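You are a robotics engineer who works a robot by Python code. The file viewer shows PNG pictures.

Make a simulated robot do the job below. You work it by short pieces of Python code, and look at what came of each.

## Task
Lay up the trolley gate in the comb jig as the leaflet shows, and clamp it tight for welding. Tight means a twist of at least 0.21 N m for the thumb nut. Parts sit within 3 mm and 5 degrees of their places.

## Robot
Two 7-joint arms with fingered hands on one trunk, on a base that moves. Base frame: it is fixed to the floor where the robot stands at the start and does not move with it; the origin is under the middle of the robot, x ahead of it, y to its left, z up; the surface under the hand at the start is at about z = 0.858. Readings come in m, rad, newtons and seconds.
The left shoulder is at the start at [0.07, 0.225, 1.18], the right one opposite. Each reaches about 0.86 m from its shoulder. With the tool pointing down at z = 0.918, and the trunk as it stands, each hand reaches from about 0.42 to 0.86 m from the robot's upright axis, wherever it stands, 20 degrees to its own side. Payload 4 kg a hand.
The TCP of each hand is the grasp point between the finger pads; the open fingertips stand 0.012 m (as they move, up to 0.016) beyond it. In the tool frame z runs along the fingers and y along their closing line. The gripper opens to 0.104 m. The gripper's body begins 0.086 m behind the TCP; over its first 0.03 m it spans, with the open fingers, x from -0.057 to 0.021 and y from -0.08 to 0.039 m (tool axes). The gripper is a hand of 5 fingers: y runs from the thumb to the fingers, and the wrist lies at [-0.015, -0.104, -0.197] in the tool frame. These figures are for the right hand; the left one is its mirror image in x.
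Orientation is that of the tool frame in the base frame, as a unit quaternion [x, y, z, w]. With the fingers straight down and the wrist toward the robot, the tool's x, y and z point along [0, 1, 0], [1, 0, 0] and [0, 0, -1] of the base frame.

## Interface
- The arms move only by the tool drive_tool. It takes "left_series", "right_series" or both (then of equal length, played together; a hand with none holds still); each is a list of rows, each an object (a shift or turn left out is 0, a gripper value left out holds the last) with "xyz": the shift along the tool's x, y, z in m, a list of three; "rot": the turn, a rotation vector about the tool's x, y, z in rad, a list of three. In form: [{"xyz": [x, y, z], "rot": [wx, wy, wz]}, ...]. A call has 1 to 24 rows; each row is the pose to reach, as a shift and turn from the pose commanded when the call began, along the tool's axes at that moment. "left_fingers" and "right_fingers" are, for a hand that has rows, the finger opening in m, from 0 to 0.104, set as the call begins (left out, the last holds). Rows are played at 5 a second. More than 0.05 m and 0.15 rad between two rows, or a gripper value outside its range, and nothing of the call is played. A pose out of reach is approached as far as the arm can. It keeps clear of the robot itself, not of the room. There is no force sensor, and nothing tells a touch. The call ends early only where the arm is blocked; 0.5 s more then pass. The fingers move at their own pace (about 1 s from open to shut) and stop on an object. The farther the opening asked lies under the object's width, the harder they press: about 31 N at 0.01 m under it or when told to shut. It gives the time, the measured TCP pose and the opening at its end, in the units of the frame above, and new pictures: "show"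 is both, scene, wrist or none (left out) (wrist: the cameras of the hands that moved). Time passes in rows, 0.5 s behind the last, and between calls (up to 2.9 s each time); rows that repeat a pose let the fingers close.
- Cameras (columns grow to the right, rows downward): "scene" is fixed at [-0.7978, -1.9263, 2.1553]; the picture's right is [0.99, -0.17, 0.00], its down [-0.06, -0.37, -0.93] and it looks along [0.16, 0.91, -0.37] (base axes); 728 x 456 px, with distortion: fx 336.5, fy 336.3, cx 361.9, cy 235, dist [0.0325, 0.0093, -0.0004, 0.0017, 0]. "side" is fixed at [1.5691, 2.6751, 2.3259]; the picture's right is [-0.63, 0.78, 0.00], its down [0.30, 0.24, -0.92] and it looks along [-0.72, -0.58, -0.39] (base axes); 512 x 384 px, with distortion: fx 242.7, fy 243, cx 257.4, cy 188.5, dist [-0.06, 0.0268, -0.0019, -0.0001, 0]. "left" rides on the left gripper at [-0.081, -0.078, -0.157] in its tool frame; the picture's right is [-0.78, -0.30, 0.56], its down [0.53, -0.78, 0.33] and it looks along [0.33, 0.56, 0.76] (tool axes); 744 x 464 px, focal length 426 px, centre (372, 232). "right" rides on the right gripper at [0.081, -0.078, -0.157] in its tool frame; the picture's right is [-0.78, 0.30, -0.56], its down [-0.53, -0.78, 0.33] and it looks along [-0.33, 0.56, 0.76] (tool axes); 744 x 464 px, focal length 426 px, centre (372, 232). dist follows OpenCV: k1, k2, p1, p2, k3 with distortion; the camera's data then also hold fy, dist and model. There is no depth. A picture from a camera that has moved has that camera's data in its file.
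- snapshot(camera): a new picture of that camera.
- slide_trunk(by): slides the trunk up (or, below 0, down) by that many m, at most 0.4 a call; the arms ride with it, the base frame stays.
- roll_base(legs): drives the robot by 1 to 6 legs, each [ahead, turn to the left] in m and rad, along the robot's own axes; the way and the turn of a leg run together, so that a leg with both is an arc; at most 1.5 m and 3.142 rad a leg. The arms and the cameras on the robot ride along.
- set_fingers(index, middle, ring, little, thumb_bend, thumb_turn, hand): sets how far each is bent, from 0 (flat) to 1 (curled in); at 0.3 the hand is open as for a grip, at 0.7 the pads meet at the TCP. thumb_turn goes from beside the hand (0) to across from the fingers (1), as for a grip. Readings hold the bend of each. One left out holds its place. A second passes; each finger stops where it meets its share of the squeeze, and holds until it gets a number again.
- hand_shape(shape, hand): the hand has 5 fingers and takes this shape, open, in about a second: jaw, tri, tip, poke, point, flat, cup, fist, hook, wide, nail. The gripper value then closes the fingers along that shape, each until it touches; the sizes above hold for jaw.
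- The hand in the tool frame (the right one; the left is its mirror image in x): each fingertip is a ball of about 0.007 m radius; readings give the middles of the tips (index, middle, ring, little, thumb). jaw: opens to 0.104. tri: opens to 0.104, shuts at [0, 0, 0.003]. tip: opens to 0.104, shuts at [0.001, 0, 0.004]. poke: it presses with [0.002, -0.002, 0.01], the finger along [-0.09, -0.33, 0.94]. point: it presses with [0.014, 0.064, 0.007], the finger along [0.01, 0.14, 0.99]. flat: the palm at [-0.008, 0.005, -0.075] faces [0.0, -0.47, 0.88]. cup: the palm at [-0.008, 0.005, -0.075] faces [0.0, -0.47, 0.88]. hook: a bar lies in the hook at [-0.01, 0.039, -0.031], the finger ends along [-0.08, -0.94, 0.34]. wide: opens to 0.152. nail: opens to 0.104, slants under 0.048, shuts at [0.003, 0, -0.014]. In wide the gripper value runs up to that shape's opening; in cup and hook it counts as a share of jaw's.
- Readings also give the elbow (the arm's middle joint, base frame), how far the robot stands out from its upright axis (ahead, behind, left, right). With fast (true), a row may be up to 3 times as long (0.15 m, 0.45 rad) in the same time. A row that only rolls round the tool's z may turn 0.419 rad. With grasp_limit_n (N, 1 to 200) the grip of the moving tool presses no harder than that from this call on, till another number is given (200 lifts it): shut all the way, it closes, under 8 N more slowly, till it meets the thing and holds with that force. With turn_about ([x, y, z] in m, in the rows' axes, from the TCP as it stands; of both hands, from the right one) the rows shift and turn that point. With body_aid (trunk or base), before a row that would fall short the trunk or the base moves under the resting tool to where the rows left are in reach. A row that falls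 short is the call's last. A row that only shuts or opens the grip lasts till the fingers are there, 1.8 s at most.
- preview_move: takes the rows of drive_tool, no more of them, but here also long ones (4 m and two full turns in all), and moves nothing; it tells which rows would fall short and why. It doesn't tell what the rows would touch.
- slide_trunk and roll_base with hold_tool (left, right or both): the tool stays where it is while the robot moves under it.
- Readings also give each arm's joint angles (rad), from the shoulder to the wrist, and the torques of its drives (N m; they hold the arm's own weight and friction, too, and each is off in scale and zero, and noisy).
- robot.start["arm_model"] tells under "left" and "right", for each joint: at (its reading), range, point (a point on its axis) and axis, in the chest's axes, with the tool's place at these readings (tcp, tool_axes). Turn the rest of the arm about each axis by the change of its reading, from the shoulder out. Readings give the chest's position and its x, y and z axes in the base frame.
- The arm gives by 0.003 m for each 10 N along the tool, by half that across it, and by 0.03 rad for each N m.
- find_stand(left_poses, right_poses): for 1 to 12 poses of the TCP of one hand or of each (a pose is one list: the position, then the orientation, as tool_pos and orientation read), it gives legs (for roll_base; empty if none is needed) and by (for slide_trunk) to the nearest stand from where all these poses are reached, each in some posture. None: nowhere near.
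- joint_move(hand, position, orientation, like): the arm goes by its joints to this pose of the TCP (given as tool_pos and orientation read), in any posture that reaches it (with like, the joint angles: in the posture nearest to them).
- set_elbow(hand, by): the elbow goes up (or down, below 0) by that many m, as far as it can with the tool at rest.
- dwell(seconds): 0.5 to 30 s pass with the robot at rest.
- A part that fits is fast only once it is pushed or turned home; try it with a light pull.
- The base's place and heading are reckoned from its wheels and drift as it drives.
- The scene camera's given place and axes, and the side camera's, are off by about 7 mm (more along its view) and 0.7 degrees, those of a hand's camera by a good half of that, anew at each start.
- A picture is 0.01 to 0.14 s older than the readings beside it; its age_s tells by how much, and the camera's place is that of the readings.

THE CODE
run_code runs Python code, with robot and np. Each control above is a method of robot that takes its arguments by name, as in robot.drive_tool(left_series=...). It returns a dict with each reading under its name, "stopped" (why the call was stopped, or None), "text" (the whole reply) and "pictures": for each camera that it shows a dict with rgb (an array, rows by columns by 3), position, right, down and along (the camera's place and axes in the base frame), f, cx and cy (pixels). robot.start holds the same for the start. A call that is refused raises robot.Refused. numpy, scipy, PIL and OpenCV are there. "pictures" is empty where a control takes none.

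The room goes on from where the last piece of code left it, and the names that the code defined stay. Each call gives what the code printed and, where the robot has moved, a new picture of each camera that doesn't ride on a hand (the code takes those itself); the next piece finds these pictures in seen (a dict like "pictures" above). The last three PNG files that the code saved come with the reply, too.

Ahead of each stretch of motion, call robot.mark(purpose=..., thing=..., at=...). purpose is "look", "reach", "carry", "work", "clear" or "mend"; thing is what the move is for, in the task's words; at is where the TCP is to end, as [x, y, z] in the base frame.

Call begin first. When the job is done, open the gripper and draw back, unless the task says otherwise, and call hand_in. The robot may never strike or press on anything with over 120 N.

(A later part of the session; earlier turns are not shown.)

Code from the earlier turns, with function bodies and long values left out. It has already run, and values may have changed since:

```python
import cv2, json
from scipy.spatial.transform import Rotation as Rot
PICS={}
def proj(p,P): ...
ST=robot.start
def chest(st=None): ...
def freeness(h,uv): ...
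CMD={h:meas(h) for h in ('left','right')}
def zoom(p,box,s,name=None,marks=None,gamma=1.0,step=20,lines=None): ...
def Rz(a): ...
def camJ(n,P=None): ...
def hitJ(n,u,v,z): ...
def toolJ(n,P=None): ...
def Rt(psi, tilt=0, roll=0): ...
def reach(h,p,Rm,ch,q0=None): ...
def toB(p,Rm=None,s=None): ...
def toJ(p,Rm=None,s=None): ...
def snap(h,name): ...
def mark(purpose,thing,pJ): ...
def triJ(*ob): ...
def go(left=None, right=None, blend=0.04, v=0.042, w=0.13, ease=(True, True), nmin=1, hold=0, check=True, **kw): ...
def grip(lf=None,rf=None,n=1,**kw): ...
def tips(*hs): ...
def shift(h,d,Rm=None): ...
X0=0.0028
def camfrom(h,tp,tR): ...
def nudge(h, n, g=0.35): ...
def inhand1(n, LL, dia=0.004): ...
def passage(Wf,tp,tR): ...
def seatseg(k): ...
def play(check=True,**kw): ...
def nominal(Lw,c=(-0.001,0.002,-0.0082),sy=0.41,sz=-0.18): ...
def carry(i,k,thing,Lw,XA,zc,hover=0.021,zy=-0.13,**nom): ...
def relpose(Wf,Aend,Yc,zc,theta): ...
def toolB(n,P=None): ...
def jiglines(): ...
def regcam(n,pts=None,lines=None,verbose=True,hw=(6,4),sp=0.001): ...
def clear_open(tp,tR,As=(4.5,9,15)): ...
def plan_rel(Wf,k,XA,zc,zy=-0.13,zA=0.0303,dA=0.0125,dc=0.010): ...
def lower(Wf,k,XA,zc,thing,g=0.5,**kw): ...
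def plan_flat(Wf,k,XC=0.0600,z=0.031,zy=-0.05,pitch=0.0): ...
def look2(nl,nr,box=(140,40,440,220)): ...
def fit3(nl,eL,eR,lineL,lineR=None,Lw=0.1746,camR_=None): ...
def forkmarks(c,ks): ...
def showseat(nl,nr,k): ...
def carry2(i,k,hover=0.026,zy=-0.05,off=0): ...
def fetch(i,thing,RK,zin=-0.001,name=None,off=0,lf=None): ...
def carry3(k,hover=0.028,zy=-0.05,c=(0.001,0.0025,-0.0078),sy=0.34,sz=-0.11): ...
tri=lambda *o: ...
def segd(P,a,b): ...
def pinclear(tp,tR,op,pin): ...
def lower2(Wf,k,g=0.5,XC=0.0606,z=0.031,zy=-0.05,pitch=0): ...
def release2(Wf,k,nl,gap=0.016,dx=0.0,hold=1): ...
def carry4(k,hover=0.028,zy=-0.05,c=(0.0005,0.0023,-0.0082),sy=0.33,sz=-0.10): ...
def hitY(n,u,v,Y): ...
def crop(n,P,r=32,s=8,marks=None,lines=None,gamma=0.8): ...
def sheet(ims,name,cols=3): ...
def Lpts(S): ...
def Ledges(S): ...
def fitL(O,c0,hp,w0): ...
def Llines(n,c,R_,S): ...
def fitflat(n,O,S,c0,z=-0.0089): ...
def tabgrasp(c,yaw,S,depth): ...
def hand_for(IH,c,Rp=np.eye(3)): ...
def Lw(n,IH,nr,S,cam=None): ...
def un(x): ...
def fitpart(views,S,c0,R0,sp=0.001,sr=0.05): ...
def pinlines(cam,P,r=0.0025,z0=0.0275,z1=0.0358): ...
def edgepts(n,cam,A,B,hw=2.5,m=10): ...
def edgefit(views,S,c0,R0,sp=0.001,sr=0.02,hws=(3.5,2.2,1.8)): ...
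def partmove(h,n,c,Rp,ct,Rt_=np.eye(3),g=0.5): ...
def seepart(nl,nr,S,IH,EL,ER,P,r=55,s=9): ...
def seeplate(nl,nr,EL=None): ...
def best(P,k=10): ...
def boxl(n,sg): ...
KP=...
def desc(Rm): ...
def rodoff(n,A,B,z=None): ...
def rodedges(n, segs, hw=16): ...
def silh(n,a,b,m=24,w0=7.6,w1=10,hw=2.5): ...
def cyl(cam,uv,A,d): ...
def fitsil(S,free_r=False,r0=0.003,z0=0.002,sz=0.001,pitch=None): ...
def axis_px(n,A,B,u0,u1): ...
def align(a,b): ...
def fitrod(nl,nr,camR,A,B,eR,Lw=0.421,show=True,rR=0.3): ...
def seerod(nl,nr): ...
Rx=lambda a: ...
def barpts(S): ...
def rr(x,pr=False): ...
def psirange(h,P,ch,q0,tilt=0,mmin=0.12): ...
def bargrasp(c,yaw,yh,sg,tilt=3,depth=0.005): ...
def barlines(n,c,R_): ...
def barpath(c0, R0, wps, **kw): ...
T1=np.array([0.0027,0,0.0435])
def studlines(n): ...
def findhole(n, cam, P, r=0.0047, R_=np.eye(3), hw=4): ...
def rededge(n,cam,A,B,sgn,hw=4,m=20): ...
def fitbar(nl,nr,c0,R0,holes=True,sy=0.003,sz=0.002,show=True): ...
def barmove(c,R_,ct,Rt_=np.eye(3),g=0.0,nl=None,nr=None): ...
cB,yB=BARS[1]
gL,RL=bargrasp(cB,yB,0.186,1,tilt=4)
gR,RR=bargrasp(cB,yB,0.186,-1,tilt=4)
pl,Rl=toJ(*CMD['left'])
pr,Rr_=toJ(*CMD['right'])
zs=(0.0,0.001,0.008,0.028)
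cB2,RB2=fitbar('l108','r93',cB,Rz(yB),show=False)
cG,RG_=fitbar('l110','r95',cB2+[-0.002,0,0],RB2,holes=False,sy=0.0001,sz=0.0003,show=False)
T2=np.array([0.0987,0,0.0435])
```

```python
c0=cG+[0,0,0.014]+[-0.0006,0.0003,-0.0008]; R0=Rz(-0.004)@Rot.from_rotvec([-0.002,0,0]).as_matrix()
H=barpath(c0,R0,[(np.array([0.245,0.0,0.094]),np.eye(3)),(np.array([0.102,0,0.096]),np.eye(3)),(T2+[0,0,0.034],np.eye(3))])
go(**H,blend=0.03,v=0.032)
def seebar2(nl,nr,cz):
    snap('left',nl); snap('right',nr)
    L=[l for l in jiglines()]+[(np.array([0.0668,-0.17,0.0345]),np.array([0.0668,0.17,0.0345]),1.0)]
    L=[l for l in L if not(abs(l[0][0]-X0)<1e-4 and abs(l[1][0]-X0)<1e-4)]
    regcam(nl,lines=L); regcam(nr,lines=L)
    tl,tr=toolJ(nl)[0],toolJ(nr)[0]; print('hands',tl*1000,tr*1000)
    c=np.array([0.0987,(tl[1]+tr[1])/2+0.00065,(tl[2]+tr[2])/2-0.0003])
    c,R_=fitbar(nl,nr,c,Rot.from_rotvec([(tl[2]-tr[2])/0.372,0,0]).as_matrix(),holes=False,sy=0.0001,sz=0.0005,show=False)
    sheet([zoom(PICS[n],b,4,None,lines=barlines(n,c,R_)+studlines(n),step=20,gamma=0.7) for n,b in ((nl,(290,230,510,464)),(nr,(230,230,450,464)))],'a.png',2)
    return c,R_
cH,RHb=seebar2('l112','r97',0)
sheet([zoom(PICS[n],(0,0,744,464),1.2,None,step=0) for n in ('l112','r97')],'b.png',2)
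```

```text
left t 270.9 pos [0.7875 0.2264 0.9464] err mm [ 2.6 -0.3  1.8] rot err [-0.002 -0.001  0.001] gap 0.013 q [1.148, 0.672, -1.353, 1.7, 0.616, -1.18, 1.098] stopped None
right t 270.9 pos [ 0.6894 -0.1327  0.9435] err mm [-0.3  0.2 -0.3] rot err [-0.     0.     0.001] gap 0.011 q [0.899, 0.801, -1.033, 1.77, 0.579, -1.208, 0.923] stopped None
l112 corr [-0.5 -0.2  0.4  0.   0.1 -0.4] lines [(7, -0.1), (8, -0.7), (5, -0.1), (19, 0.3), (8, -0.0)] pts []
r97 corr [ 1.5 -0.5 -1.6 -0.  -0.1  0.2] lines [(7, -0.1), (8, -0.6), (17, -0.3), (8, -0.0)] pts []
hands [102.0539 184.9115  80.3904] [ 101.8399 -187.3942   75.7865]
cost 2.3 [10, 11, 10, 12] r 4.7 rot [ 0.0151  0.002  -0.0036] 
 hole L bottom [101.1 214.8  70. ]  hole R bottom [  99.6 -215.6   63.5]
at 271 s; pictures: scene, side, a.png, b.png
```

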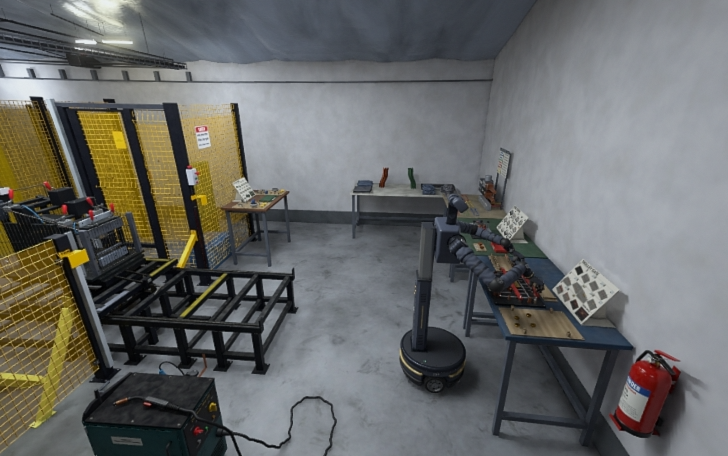

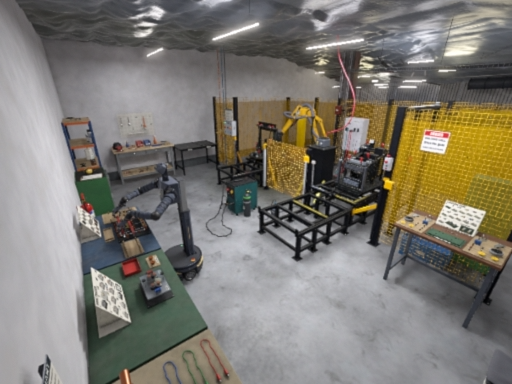

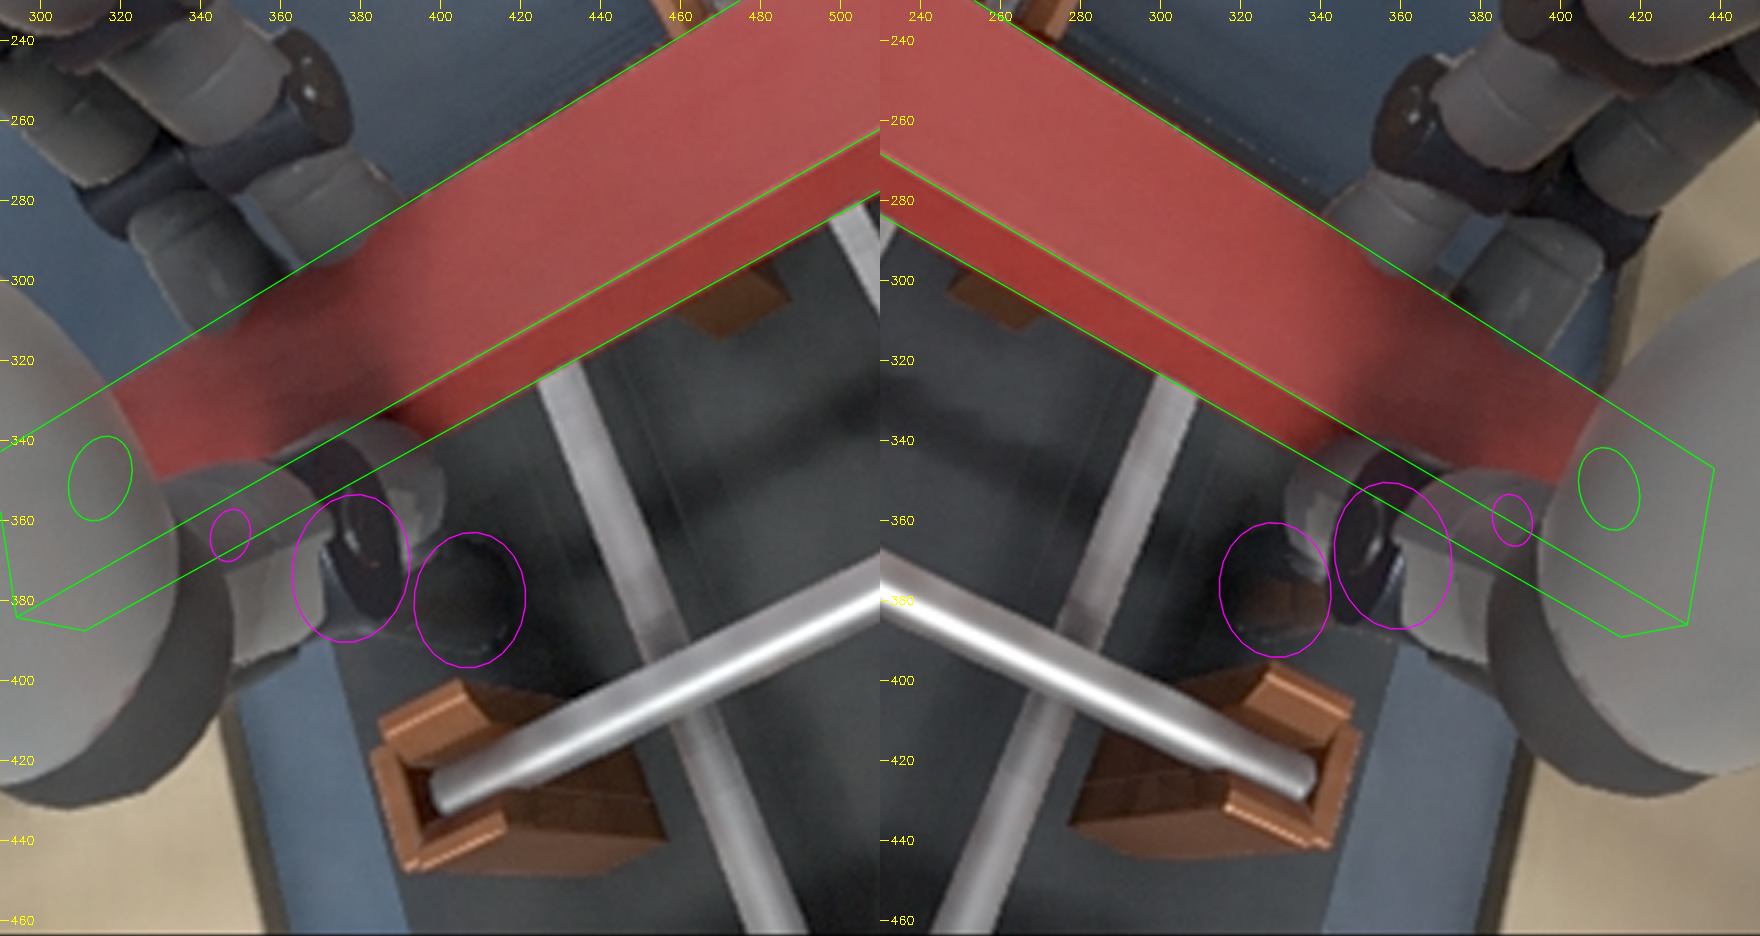

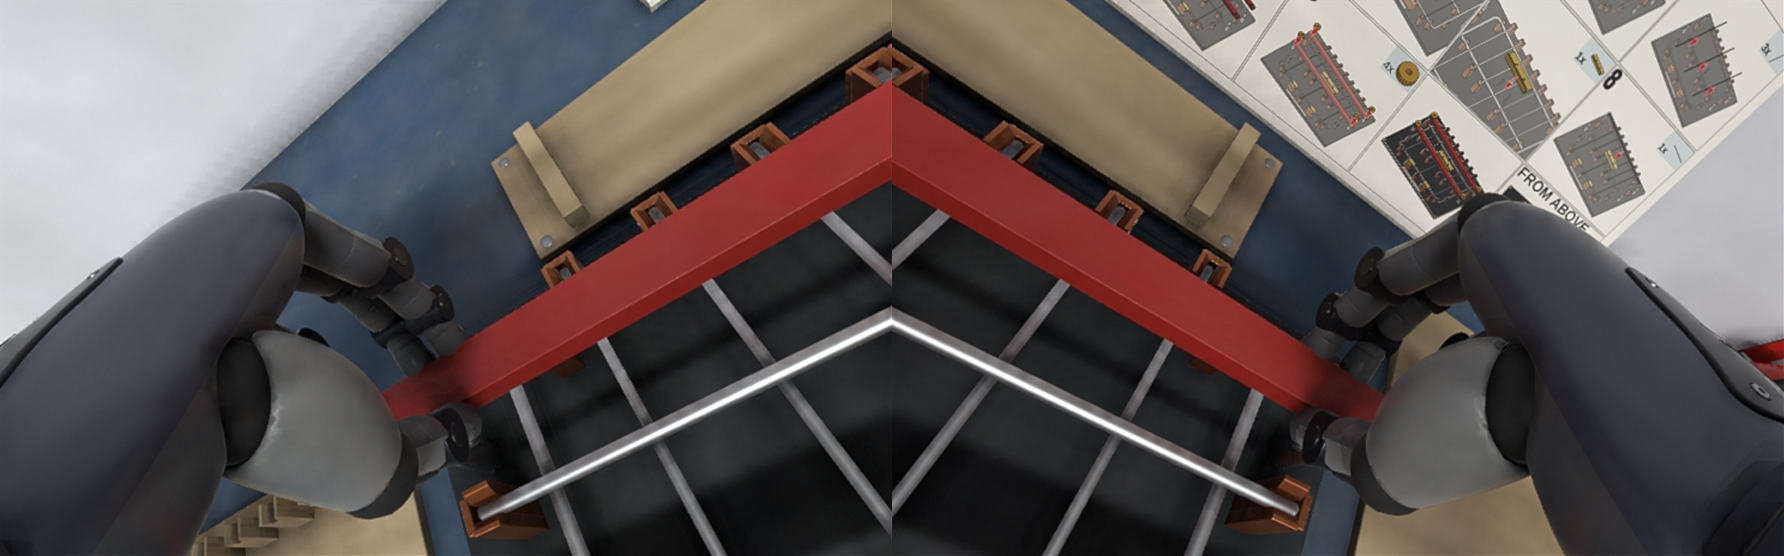

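```python
def forkpts(sg):
    return {'fi':[0.0752,sg*0.1982,0.0423],'fo':[0.0752,sg*0.2103,0.0423],'ni':[0.0584,sg*0.1982,0.0415],'no':[0.0584,sg*0.2103,0.0415],'sf':[0.0736,sg*0.215,0.038],'sn':[0.06,sg*0.215,0.038],'bn':[0.06,sg*0.1982,0.0]}
ims=[]
for n,sg,b in (('l112',1,(372,360,462,455)),('r97',-1,(270,358,360,453))):
    c=camJ(n); a=np.linspace(0,2*np.pi,25)
    ims.append(zoom(PICS[n],b,10,None,step=10,gamma=0.6,marks=[proj(c,np.array(P)) for P in forkpts(sg).values()],lines=[(proj(c,np.c_[0.0987+0.0083*np.cos(a),sg*0.2152+0.0083*np.sin(a),0*a]),(255,0,255))]))
sheet(ims,'a.png',2)
```

```text
at 271 s; pictures: a.png
```

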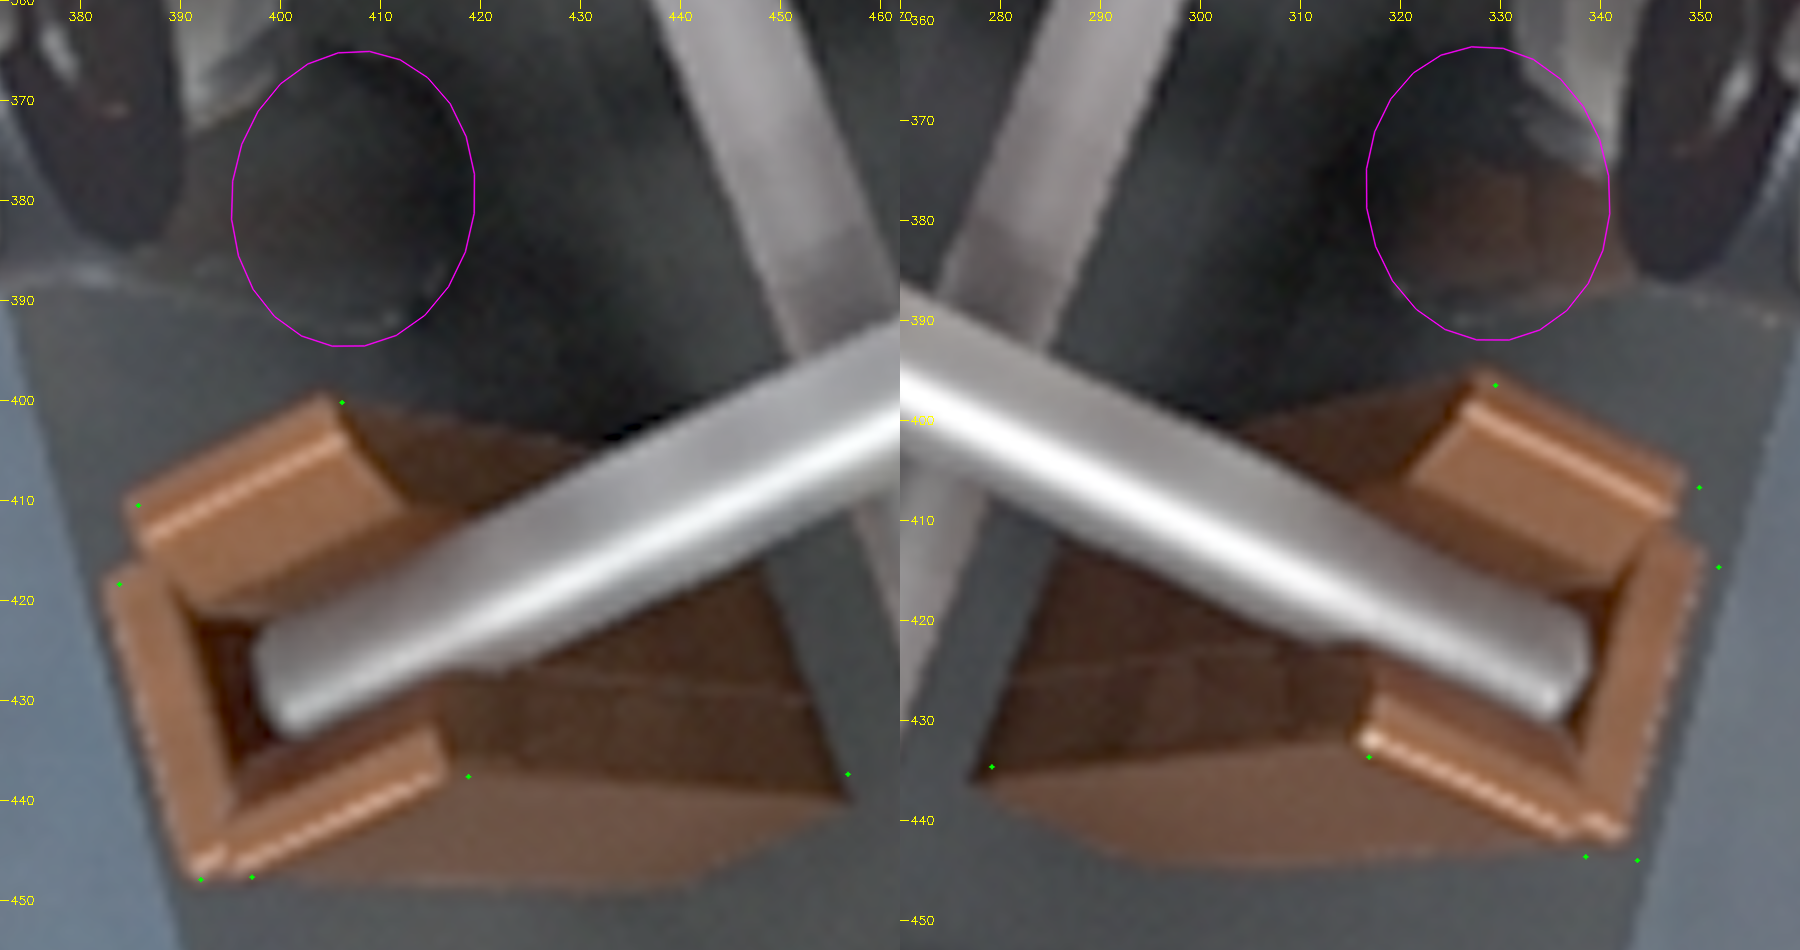

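```python
FL_={'fi':(404.8,399.2),'fo':(384.2,410),'ni':(417.2,438),'no':(395.3,448),'sf':(382.3,418.3),'sn':(391,448)}
FR_={'fi':(328.2,394.7),'fo':(348.6,405.2),'ni':(315.6,432.6),'no':(337.3,442.2),'sf':(350.5,413.2),'sn':(342.4,442.4)}
LN=[l for l in jiglines() if not(abs(l[0][0]-X0)<1e-4 and abs(l[1][0]-X0)<1e-4)]+[(np.array([0.0668,-0.17,0.0345]),np.array([0.0668,0.17,0.0345]),0.7)]
def track(n0,n1,uv0,X,w=7):
    # where the patch round uv0 in picture n0 lies in n1
    c0,c1=camJ(n0),camJ(n1); X=np.array(X); g=proj(c1,X)+(np.array(uv0)-proj(c0,X)); f=lambda n:cv2.resize(np.asarray(PICS[n]['rgb']),None,fx=4,fy=4,interpolation=cv2.INTER_CUBIC)
    A,B=f(n0),f(n1); u0=np.round((np.array(uv0)+0.5)*4-0.5).astype(int); u1=np.round((g+0.5)*4-0.5).astype(int); W=4*w; S=24
    if u1[1]+W+S>=B.shape[0] or u0[1]+W>=A.shape[0]: return None
    r=cv2.matchTemplate(B[u1[1]-W-S:u1[1]+W+S+1,u1[0]-W-S:u1[0]+W+S+1],A[u0[1]-W:u0[1]+W+1,u0[0]-W:u0[0]+W+1],cv2.TM_CCOEFF_NORMED); _,mx,_,loc=cv2.minMaxLoc(r)
    return np.array(uv0)+((u1+np.array(loc)-S)-u0)/4 if mx>0.8 else None
def barfit2(nl,nr):
    for n,n0,F,sg in ((nl,'l112',FL_,1),(nr,'r97',FR_,-1)):
        fp=forkpts(sg); pts=[(np.array(fp[k]),np.array(v) if n==n0 else track(n0,n,v,fp[k])) for k,v in F.items()]
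        regcam(n,lines=LN,pts=[p for p in pts if p[1] is not None])
    tl,tr=toolJ(nl)[0],toolJ(nr)[0]; print('hands',tl*1000,tr*1000)
    c=np.array([0.0987,(tl[1]+tr[1])/2+0.00065,(tl[2]+tr[2])/2-0.0003])
    c,R_=fitbar(nl,nr,c,Rot.from_rotvec([(tl[2]-tr[2])/0.372,0,0]).as_matrix(),holes=False,sy=0.0001,sz=0.0005,show=False)
    sheet([zoom(PICS[n],b,4,None,lines=barlines(n,c,R_)+studlines(n),step=20,gamma=0.7) for n,b in ((nl,(290,230,510,464)),(nr,(230,230,450,464)))],'a.png',2)
    return c,R_
cH,RHb=barfit2('l112','r97'); print(toJ(*CMD['left'])[0],toJ(*CMD['right'])[0])
```

```text
l112 corr [-0.4 -0.2 -0.6 -0.5 -0.2  0.6] lines [(7, -0.8), (8, -0.3), (5, -0.7), (19, 0.6), (8, -0.4)] pts [[0.2, 1.0], [0.4, 0.5], [0.4, -0.3], [0.6, -0.2], [0.4, 0.1], [-0.2, 0.0]]
r97 corr [ 0.9 -0.6 -0.2  0.2 -0.1 -0.9] lines [(7, -1.2), (8, -0.2), (17, -0.5), (8, -0.4)] pts [[0.2, 0.8], [0.1, 0.4], [0.2, -0.3], [0.1, 0.0], [0.1, 0.3], [0.1, 0.2]]
hands [102.1028 184.8904  79.4231] [ 101.2024 -187.4467   77.216 ]
cost 2.6 [10, 11, 10, 12] r 4.7 rot [ 0.0068  0.0023 -0.0053] 
 hole L bottom [101.3 214.6  68.5]  hole R bottom [  99.  -215.7   65.6]
[0.0998 0.1852 0.0781] [ 0.1006 -0.1868  0.0773]
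at 271 s; pictures: a.png
```

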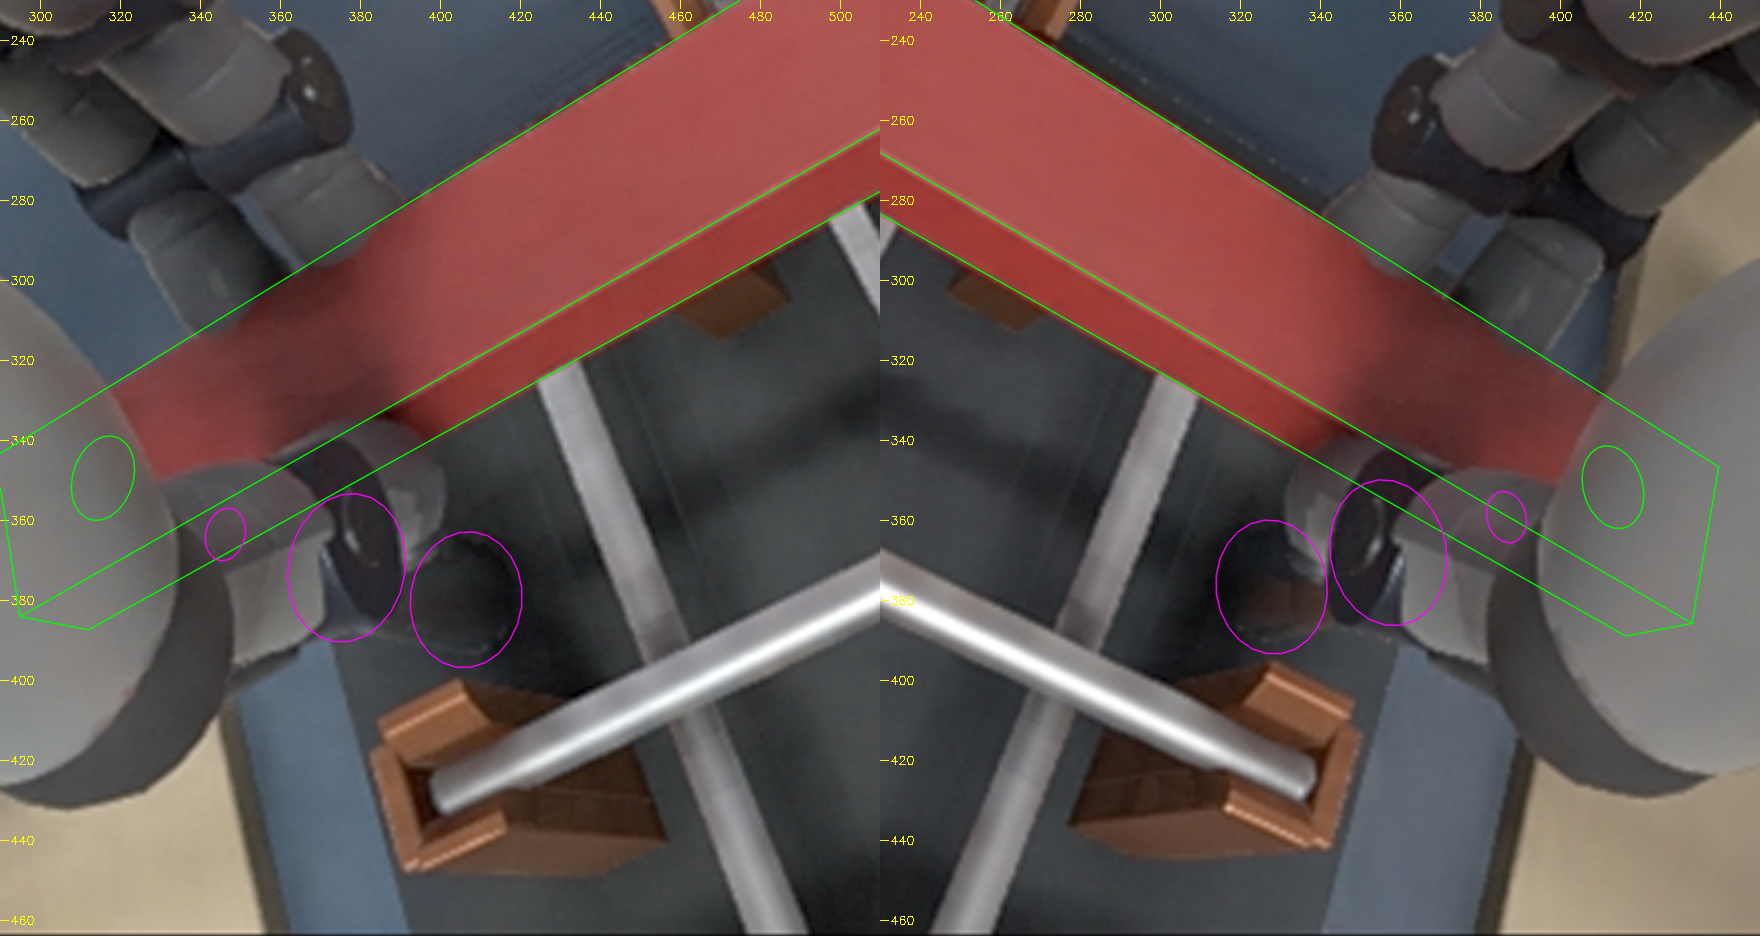

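```python
rv=Rot.from_matrix(RHb).as_rotvec(); Rb=Rot.from_rotvec([rv[0],0,rv[2]]).as_matrix()
H=barmove(cH,Rb,T2+[0,0,0.0288],g=0.4,nl='l112',nr='r97')
go(**H,v=0.004,nmin=2)
snap('left','l113'); snap('right','r98')
cH,RHb=barfit2('l113','r98')
```

```text
left t 271.8 pos [0.7849 0.2282 0.9402] err mm [1.3 0.5 2.7] rot err [-0.005  0.003  0.003] gap 0.013 q [1.131, 0.677, -1.353, 1.703, 0.6, -1.169, 1.115] stopped None
right t 271.8 pos [ 0.6906 -0.1322  0.9394] err mm [0.9 0.1 0.7] rot err [-0.002 -0.     0.002] gap 0.011 q [0.895, 0.794, -1.04, 1.759, 0.569, -1.199, 0.918] stopped None
l113 corr [ 0.1  0.  -1.5  0.1 -0.1  2.2] lines [(7, -0.8), (7, -0.8), (19, 0.2), (8, -0.3)] pts [[0.3, 0.5], [0.0, 0.4], [0.3, -0.2], [0.5, -0.3], [0.3, 0.3], [-0.5, 0.0]]
r98 corr [-0.3 -0.2 -0.7  0.3 -0.  -1.9] lines [(7, -1.4), (7, -0.4), (17, -0.6), (8, -0.5)] pts [[-0.2, 0.6], [0.4, 0.9], [-0.1, -0.3], [0.1, 0.1], [0.3, 0.7], [0.2, 0.3]]
hands [ 99.21   186.4672  72.0811] [ 101.6038 -186.4903   72.4981]
cost 2.3 [11, 12, 12, 12] r 4.7 rot [-0.002   0.0026  0.0018] 
 hole L bottom [ 98.4 215.8  60.5]  hole R bottom [  99.2 -214.6   61.3]
at 272 s; pictures: scene, side, a.png
```

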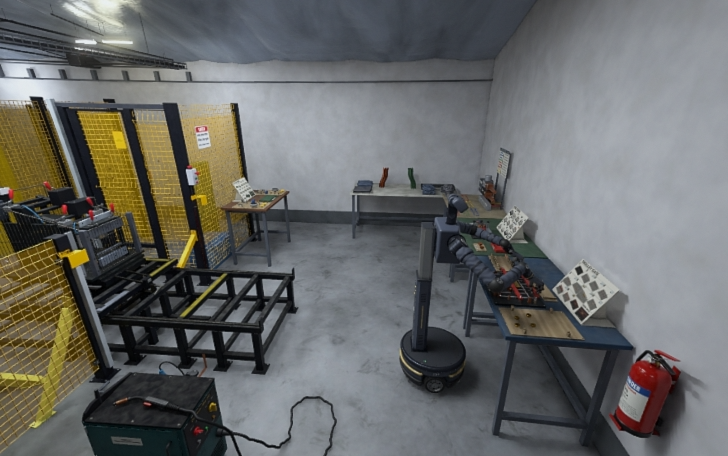

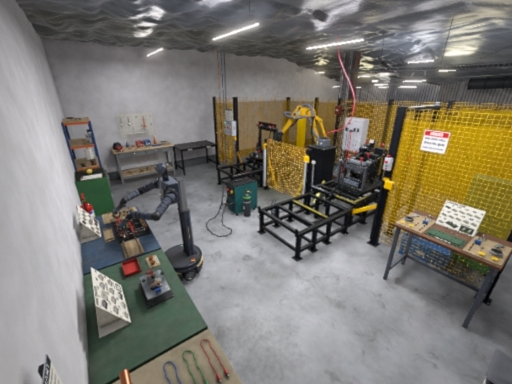

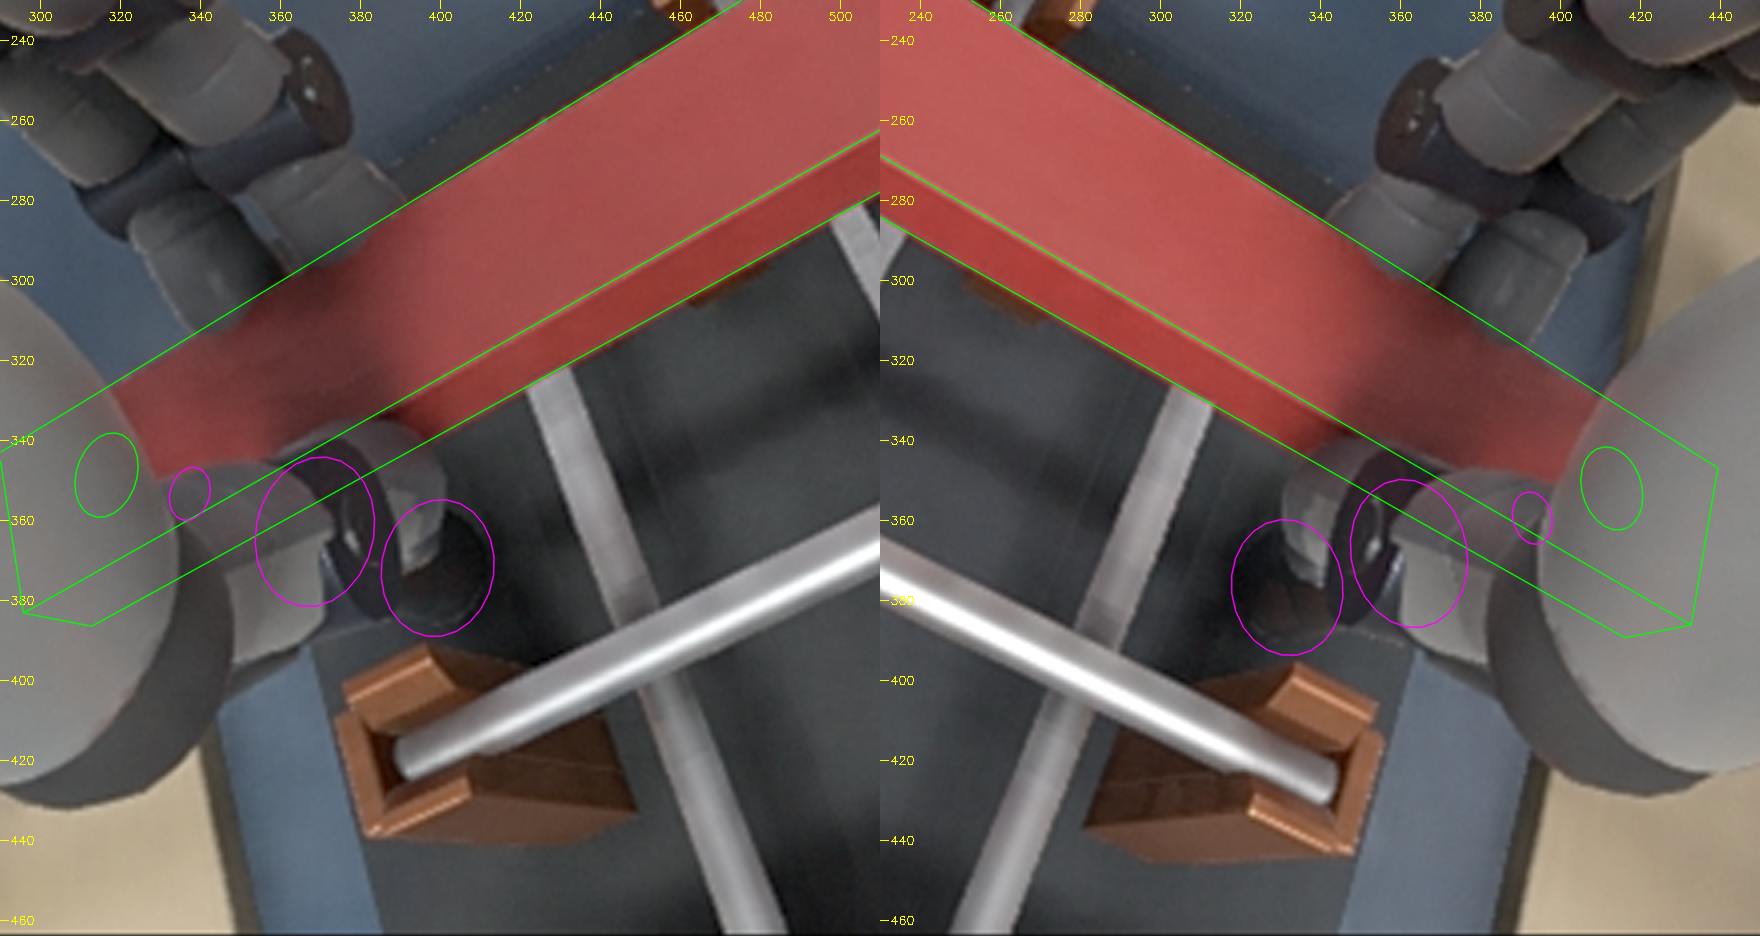

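```python
pl,Rl=toJ(*CMD['left']); pr,Rr_=toJ(*CMD['right'])
dl=np.array([0.0004,-0.0004,0]); dr=np.array([-0.0004,-0.0004,0])
zs=[-0.0006,-0.0022,-0.0045,-0.0075,-0.010]
play(left=[toB(pl+dl+[0,0,z],Rl) for z in zs],right=[toB(pr+dr+[0,0,z],Rr_) for z in zs])
snap('left','l114'); snap('right','r99')
cH,RHb=barfit2('l114','r99'); tips('left','right')
```

```text
left t 273.0 pos [0.7852 0.2276 0.9318] err mm [1.3 0.4 4.3] rot err [-0.006  0.002  0.001] gap 0.013 q [1.114, 0.674, -1.356, 1.693, 0.583, -1.154, 1.119] stopped None
right t 273.0 pos [ 0.6886 -0.1324  0.9291] err mm [-0.6  0.2  0.4] rot err [-0.001  0.001  0.004] gap 0.011 q [0.876, 0.794, -1.044, 1.751, 0.553, -1.176, 0.923] stopped None
l114 corr [-0.8  0.4 -1.3 -0.  -0.1  2. ] lines [(7, -0.6), (7, -0.7), (17, -0.1), (8, -0.4)] pts [[0.6, 0.4], [-0.1, 0.4], [1.0, -0.4], [0.2, -0.1], [0.5, 0.4], [-0.3, 0.1]]
r99 corr [ 0.3 -0.8 -0.7  0.2 -0.1 -2.8] lines [(7, -1.3), (7, -0.0), (16, -0.9), (8, -0.5)] pts [[0.1, 0.5], [0.8, 0.5], [-0.2, -0.5], [0.4, 0.1], [0.0, 0.7], [0.2, 0.2]]
hands [ 99.2074 186.0055  63.2484] [ 100.5781 -187.2412   61.8159]
cost 2.9 [10, 12, 12, 13] r 4.7 rot [ 0.0049  0.0026 -0.0001] 
 hole L bottom [ 98.5 215.3  52.2]  hole R bottom [  98.4 -215.1   50.1]
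left 0.013 [[-8.1, 12.7, 3.2], [8.3, 12.8, 3.9], [-0.3, -16.2, 3.1]] [0.66, 0.65, 1.0, 1.0, 0.63, 1.0]
right 0.011 [[8.7, 12.1, 4.0], [-7.3, 12.4, 3.6], [0.2, -16.7, 3.1]] [0.66, 0.66, 1.0, 1.0, 0.64, 1.0]
at 273 s; pictures: scene, side, a.png
```

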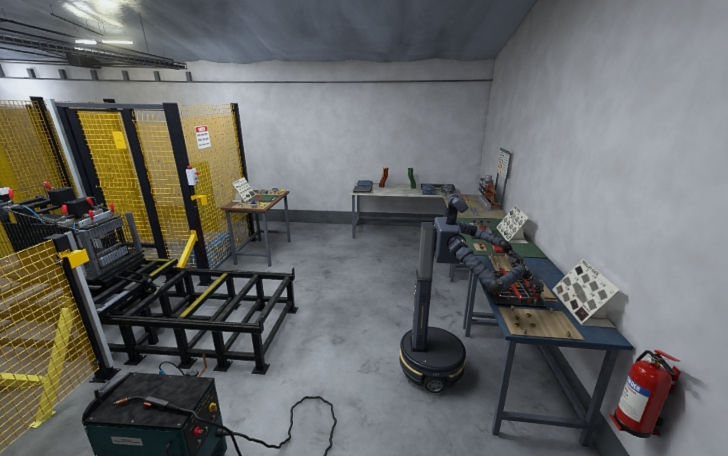

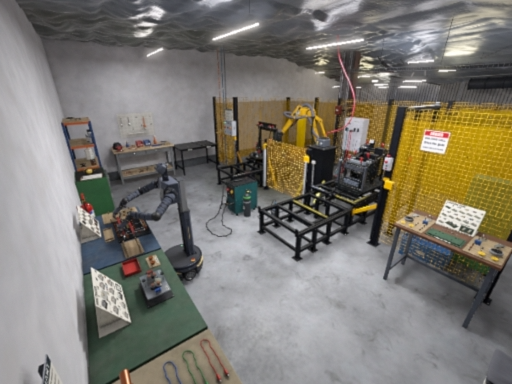

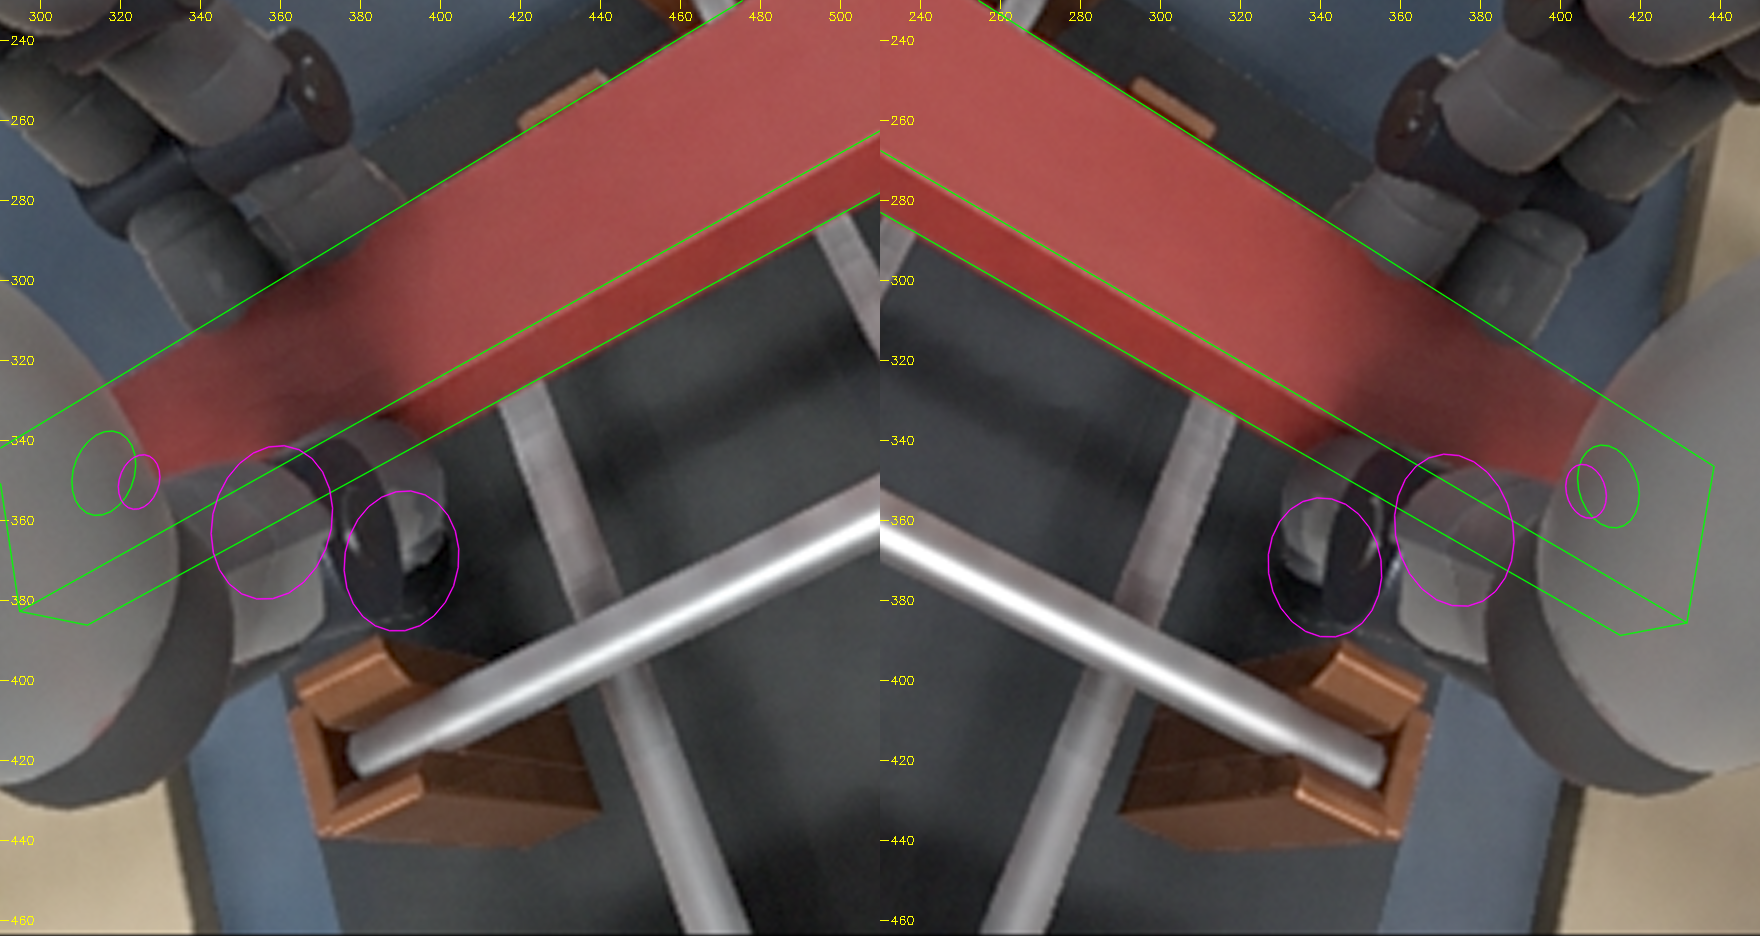

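```python
pl,Rl=toJ(*CMD['left']); pr,Rr_=toJ(*CMD['right'])
fs=[0.15,0.42,0.7,0.9,1.0]
play(left=[toB(pl+[0,0,-0.0198*f],Rl) for f in fs],right=[toB(pr+[0,0,-0.0186*f],Rr_) for f in fs])
snap('left','l115'); snap('right','r100')
cH,RHb=barfit2('l115','r100'); tips('left','right')
```

```text
left t 274.3 pos [0.7848 0.2262 0.911 ] err mm [ 0.9 -1.   3.3] rot err [-0.005  0.003  0.003] gap 0.0131 q [1.08, 0.658, -1.365, 1.66, 0.548, -1.119, 1.127] stopped None
right t 274.3 pos [ 0.6895 -0.132   0.911 ] err mm [0.3 0.6 0.9] rot err [-0.003  0.001  0.001] gap 0.0111 q [0.846, 0.784, -1.052, 1.724, 0.522, -1.143, 0.93] stopped None
l115 corr [ 1.   0.2 -1.8  0.7  0.8  0. ] lines [(10, 0.4), (5, -0.3), (13, -0.1), (8, -1.0)] pts [[-0.5, 0.5]]
r100 corr [ 0.1 -0.9 -1.1 -0.8  0.8  0.5] lines [(11, 0.4), (5, -0.9), (5, -1.5), (11, 0.3), (8, -1.0)] pts [[0.3, -0.1], [0.5, 0.5], [0.1, 0.6]]
hands [100.5075 185.0745  41.6843] [ 100.6965 -187.6737   43.1826]
cost 1.7 [13, 12, 14, 13] r 4.7 rot [-0.004   0.0022 -0.0029] 
 hole L bottom [ 99.6 214.5  30.1]  hole R bottom [  98.4 -215.9   31.8]
left 0.0131 [[-8.1, 12.7, 3.2], [8.3, 12.8, 3.9], [-0.3, -16.2, 3.1]] [0.66, 0.65, 1.0, 1.0, 0.63, 1.0]
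right 0.0111 [[8.7, 12.1, 4.0], [-7.3, 12.4, 3.6], [0.2, -16.7, 3.1]] [0.66, 0.66, 1.0, 1.0, 0.64, 1.0]
at 274 s; pictures: scene, side, a.png
```

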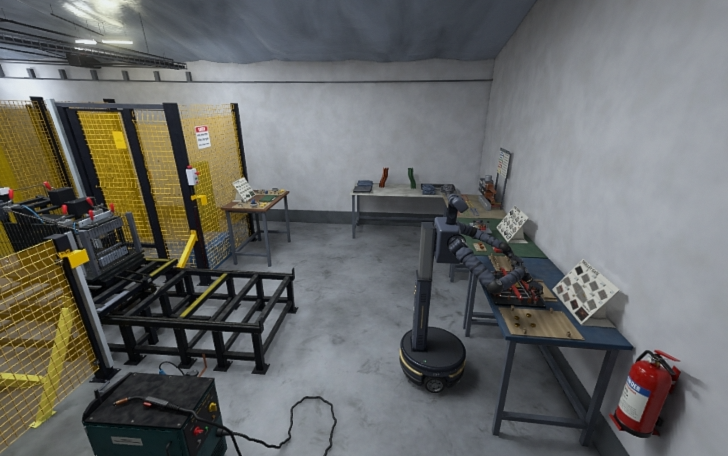

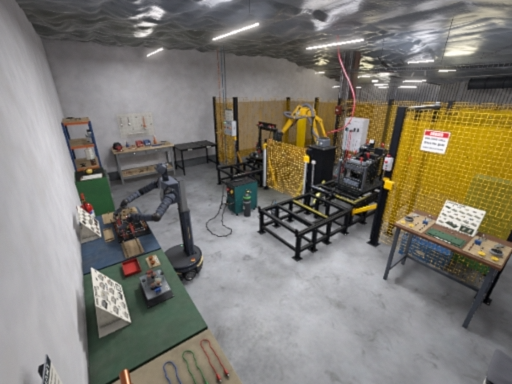

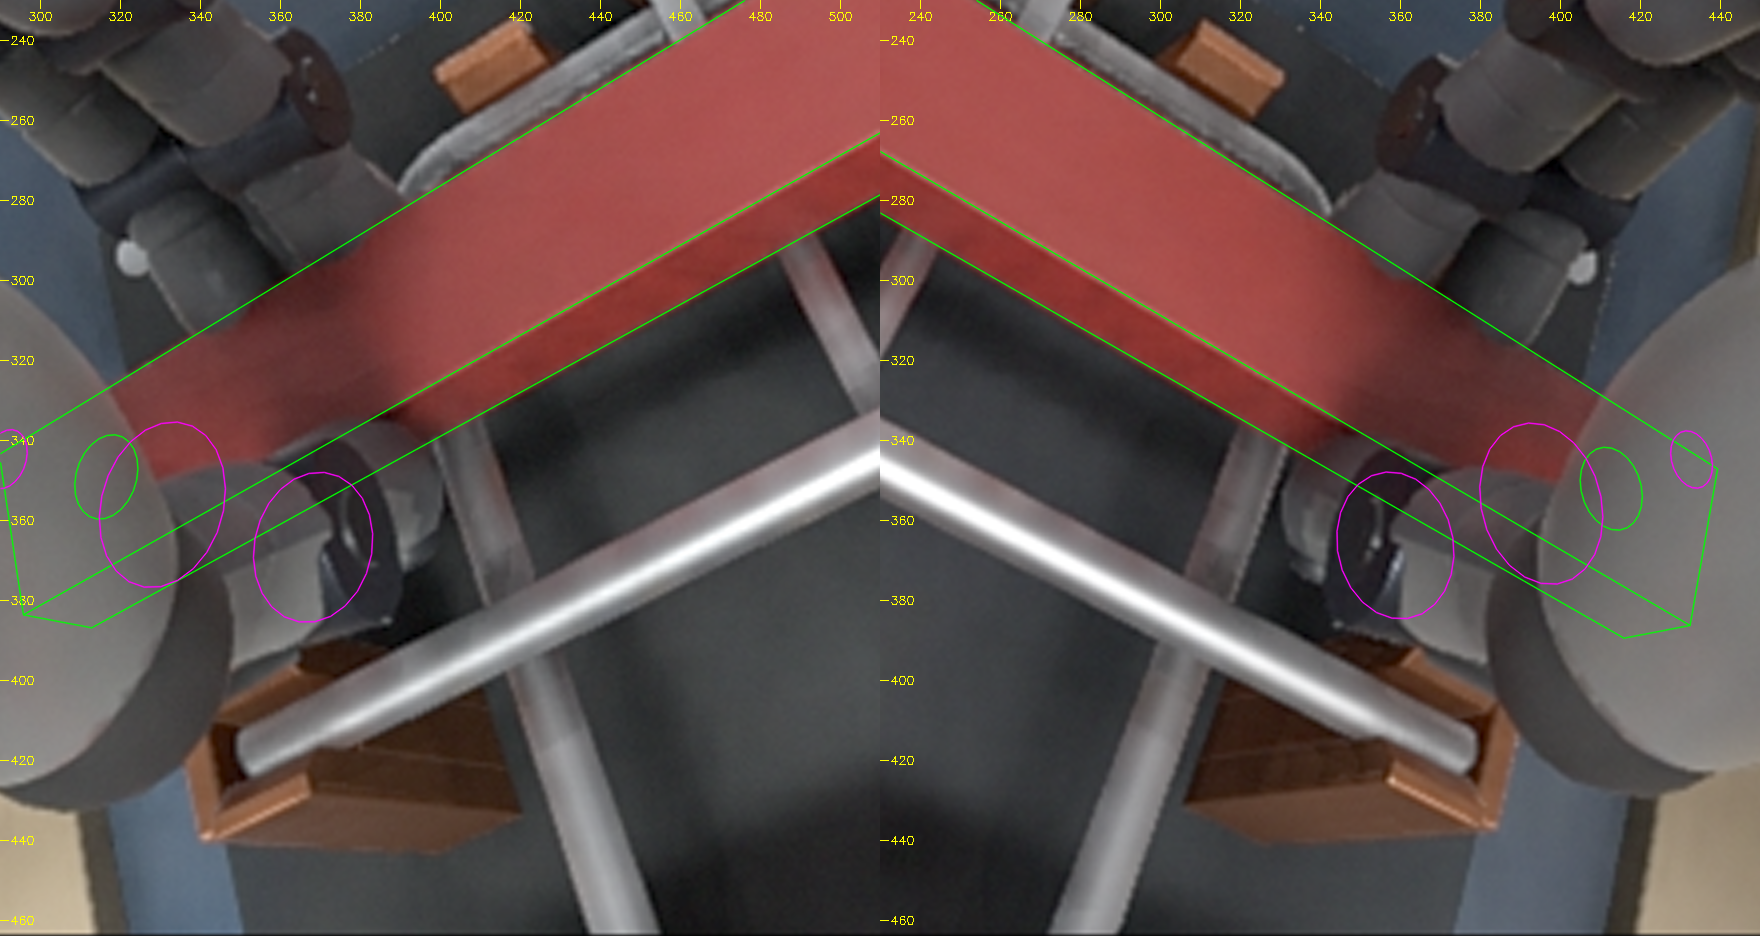

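```python
print('n1 hole',triJ(('r64',(108.8,332.7)),('r88',(490,436.3))), )
ims=[crop(n,[0.0135,-0.3609,0.003],r=r_,s=s_,gamma=0.8) for n,r_,s_ in (('r65',70,4),('r88',35,8),('r92',35,8),('l6',46,6),('l3',46,6),('r12',35,8))]
sheet(ims,'a.png',3)
for p,a in [((0.06,0.42,0.09),(-35,15,-15)),((0.04,0.40,0.09),(-45,20,-15)),((0.06,0.40,0.09),(-50,20,-10))]:
    c=camfrom('left',np.array(p),Rt(*a)); print(p,a,c['position'].round(3),reach('left',*toB(np.array(p),Rt(*a)),chest(),np.array(ST['left_joint angles']))[0].round(2))
    print('   ',{k:(proj(c,np.array(P)).round().astype(int).tolist(),int(freeness('left',proj(c,np.array(P))))) for k,P in KP.items() if k[0]=='s'})
```

```text
n1 hole [  12.7 -359.5    6.9    0.4]
(0.06, 0.42, 0.09) (-35, 15, -15) [-0.057  0.454  0.233] 0.56
    {'s1R': ([863, -194], -315), 's2R': ([729, -156], -157), 's1L': ([689, 100], 55), 's2L': ([527, 92], 92)}
(0.04, 0.4, 0.09) (-45, 20, -15) [-0.077  0.463  0.223] 0.44
    {'s1R': ([685, -99], -100), 's2R': ([592, -68], -69), 's1L': ([583, 125], 124), 's2L': ([450, 133], 125)}
(0.06, 0.4, 0.09) (-50, 20, -10) [-0.062  0.462  0.219] 0.49
    {'s1R': ([670, -133], -133), 's2R': ([577, -91], -91), 's1L': ([602, 100], 100), 's2L': ([460, 124], 124)}
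at 274 s; pictures: a.png
```

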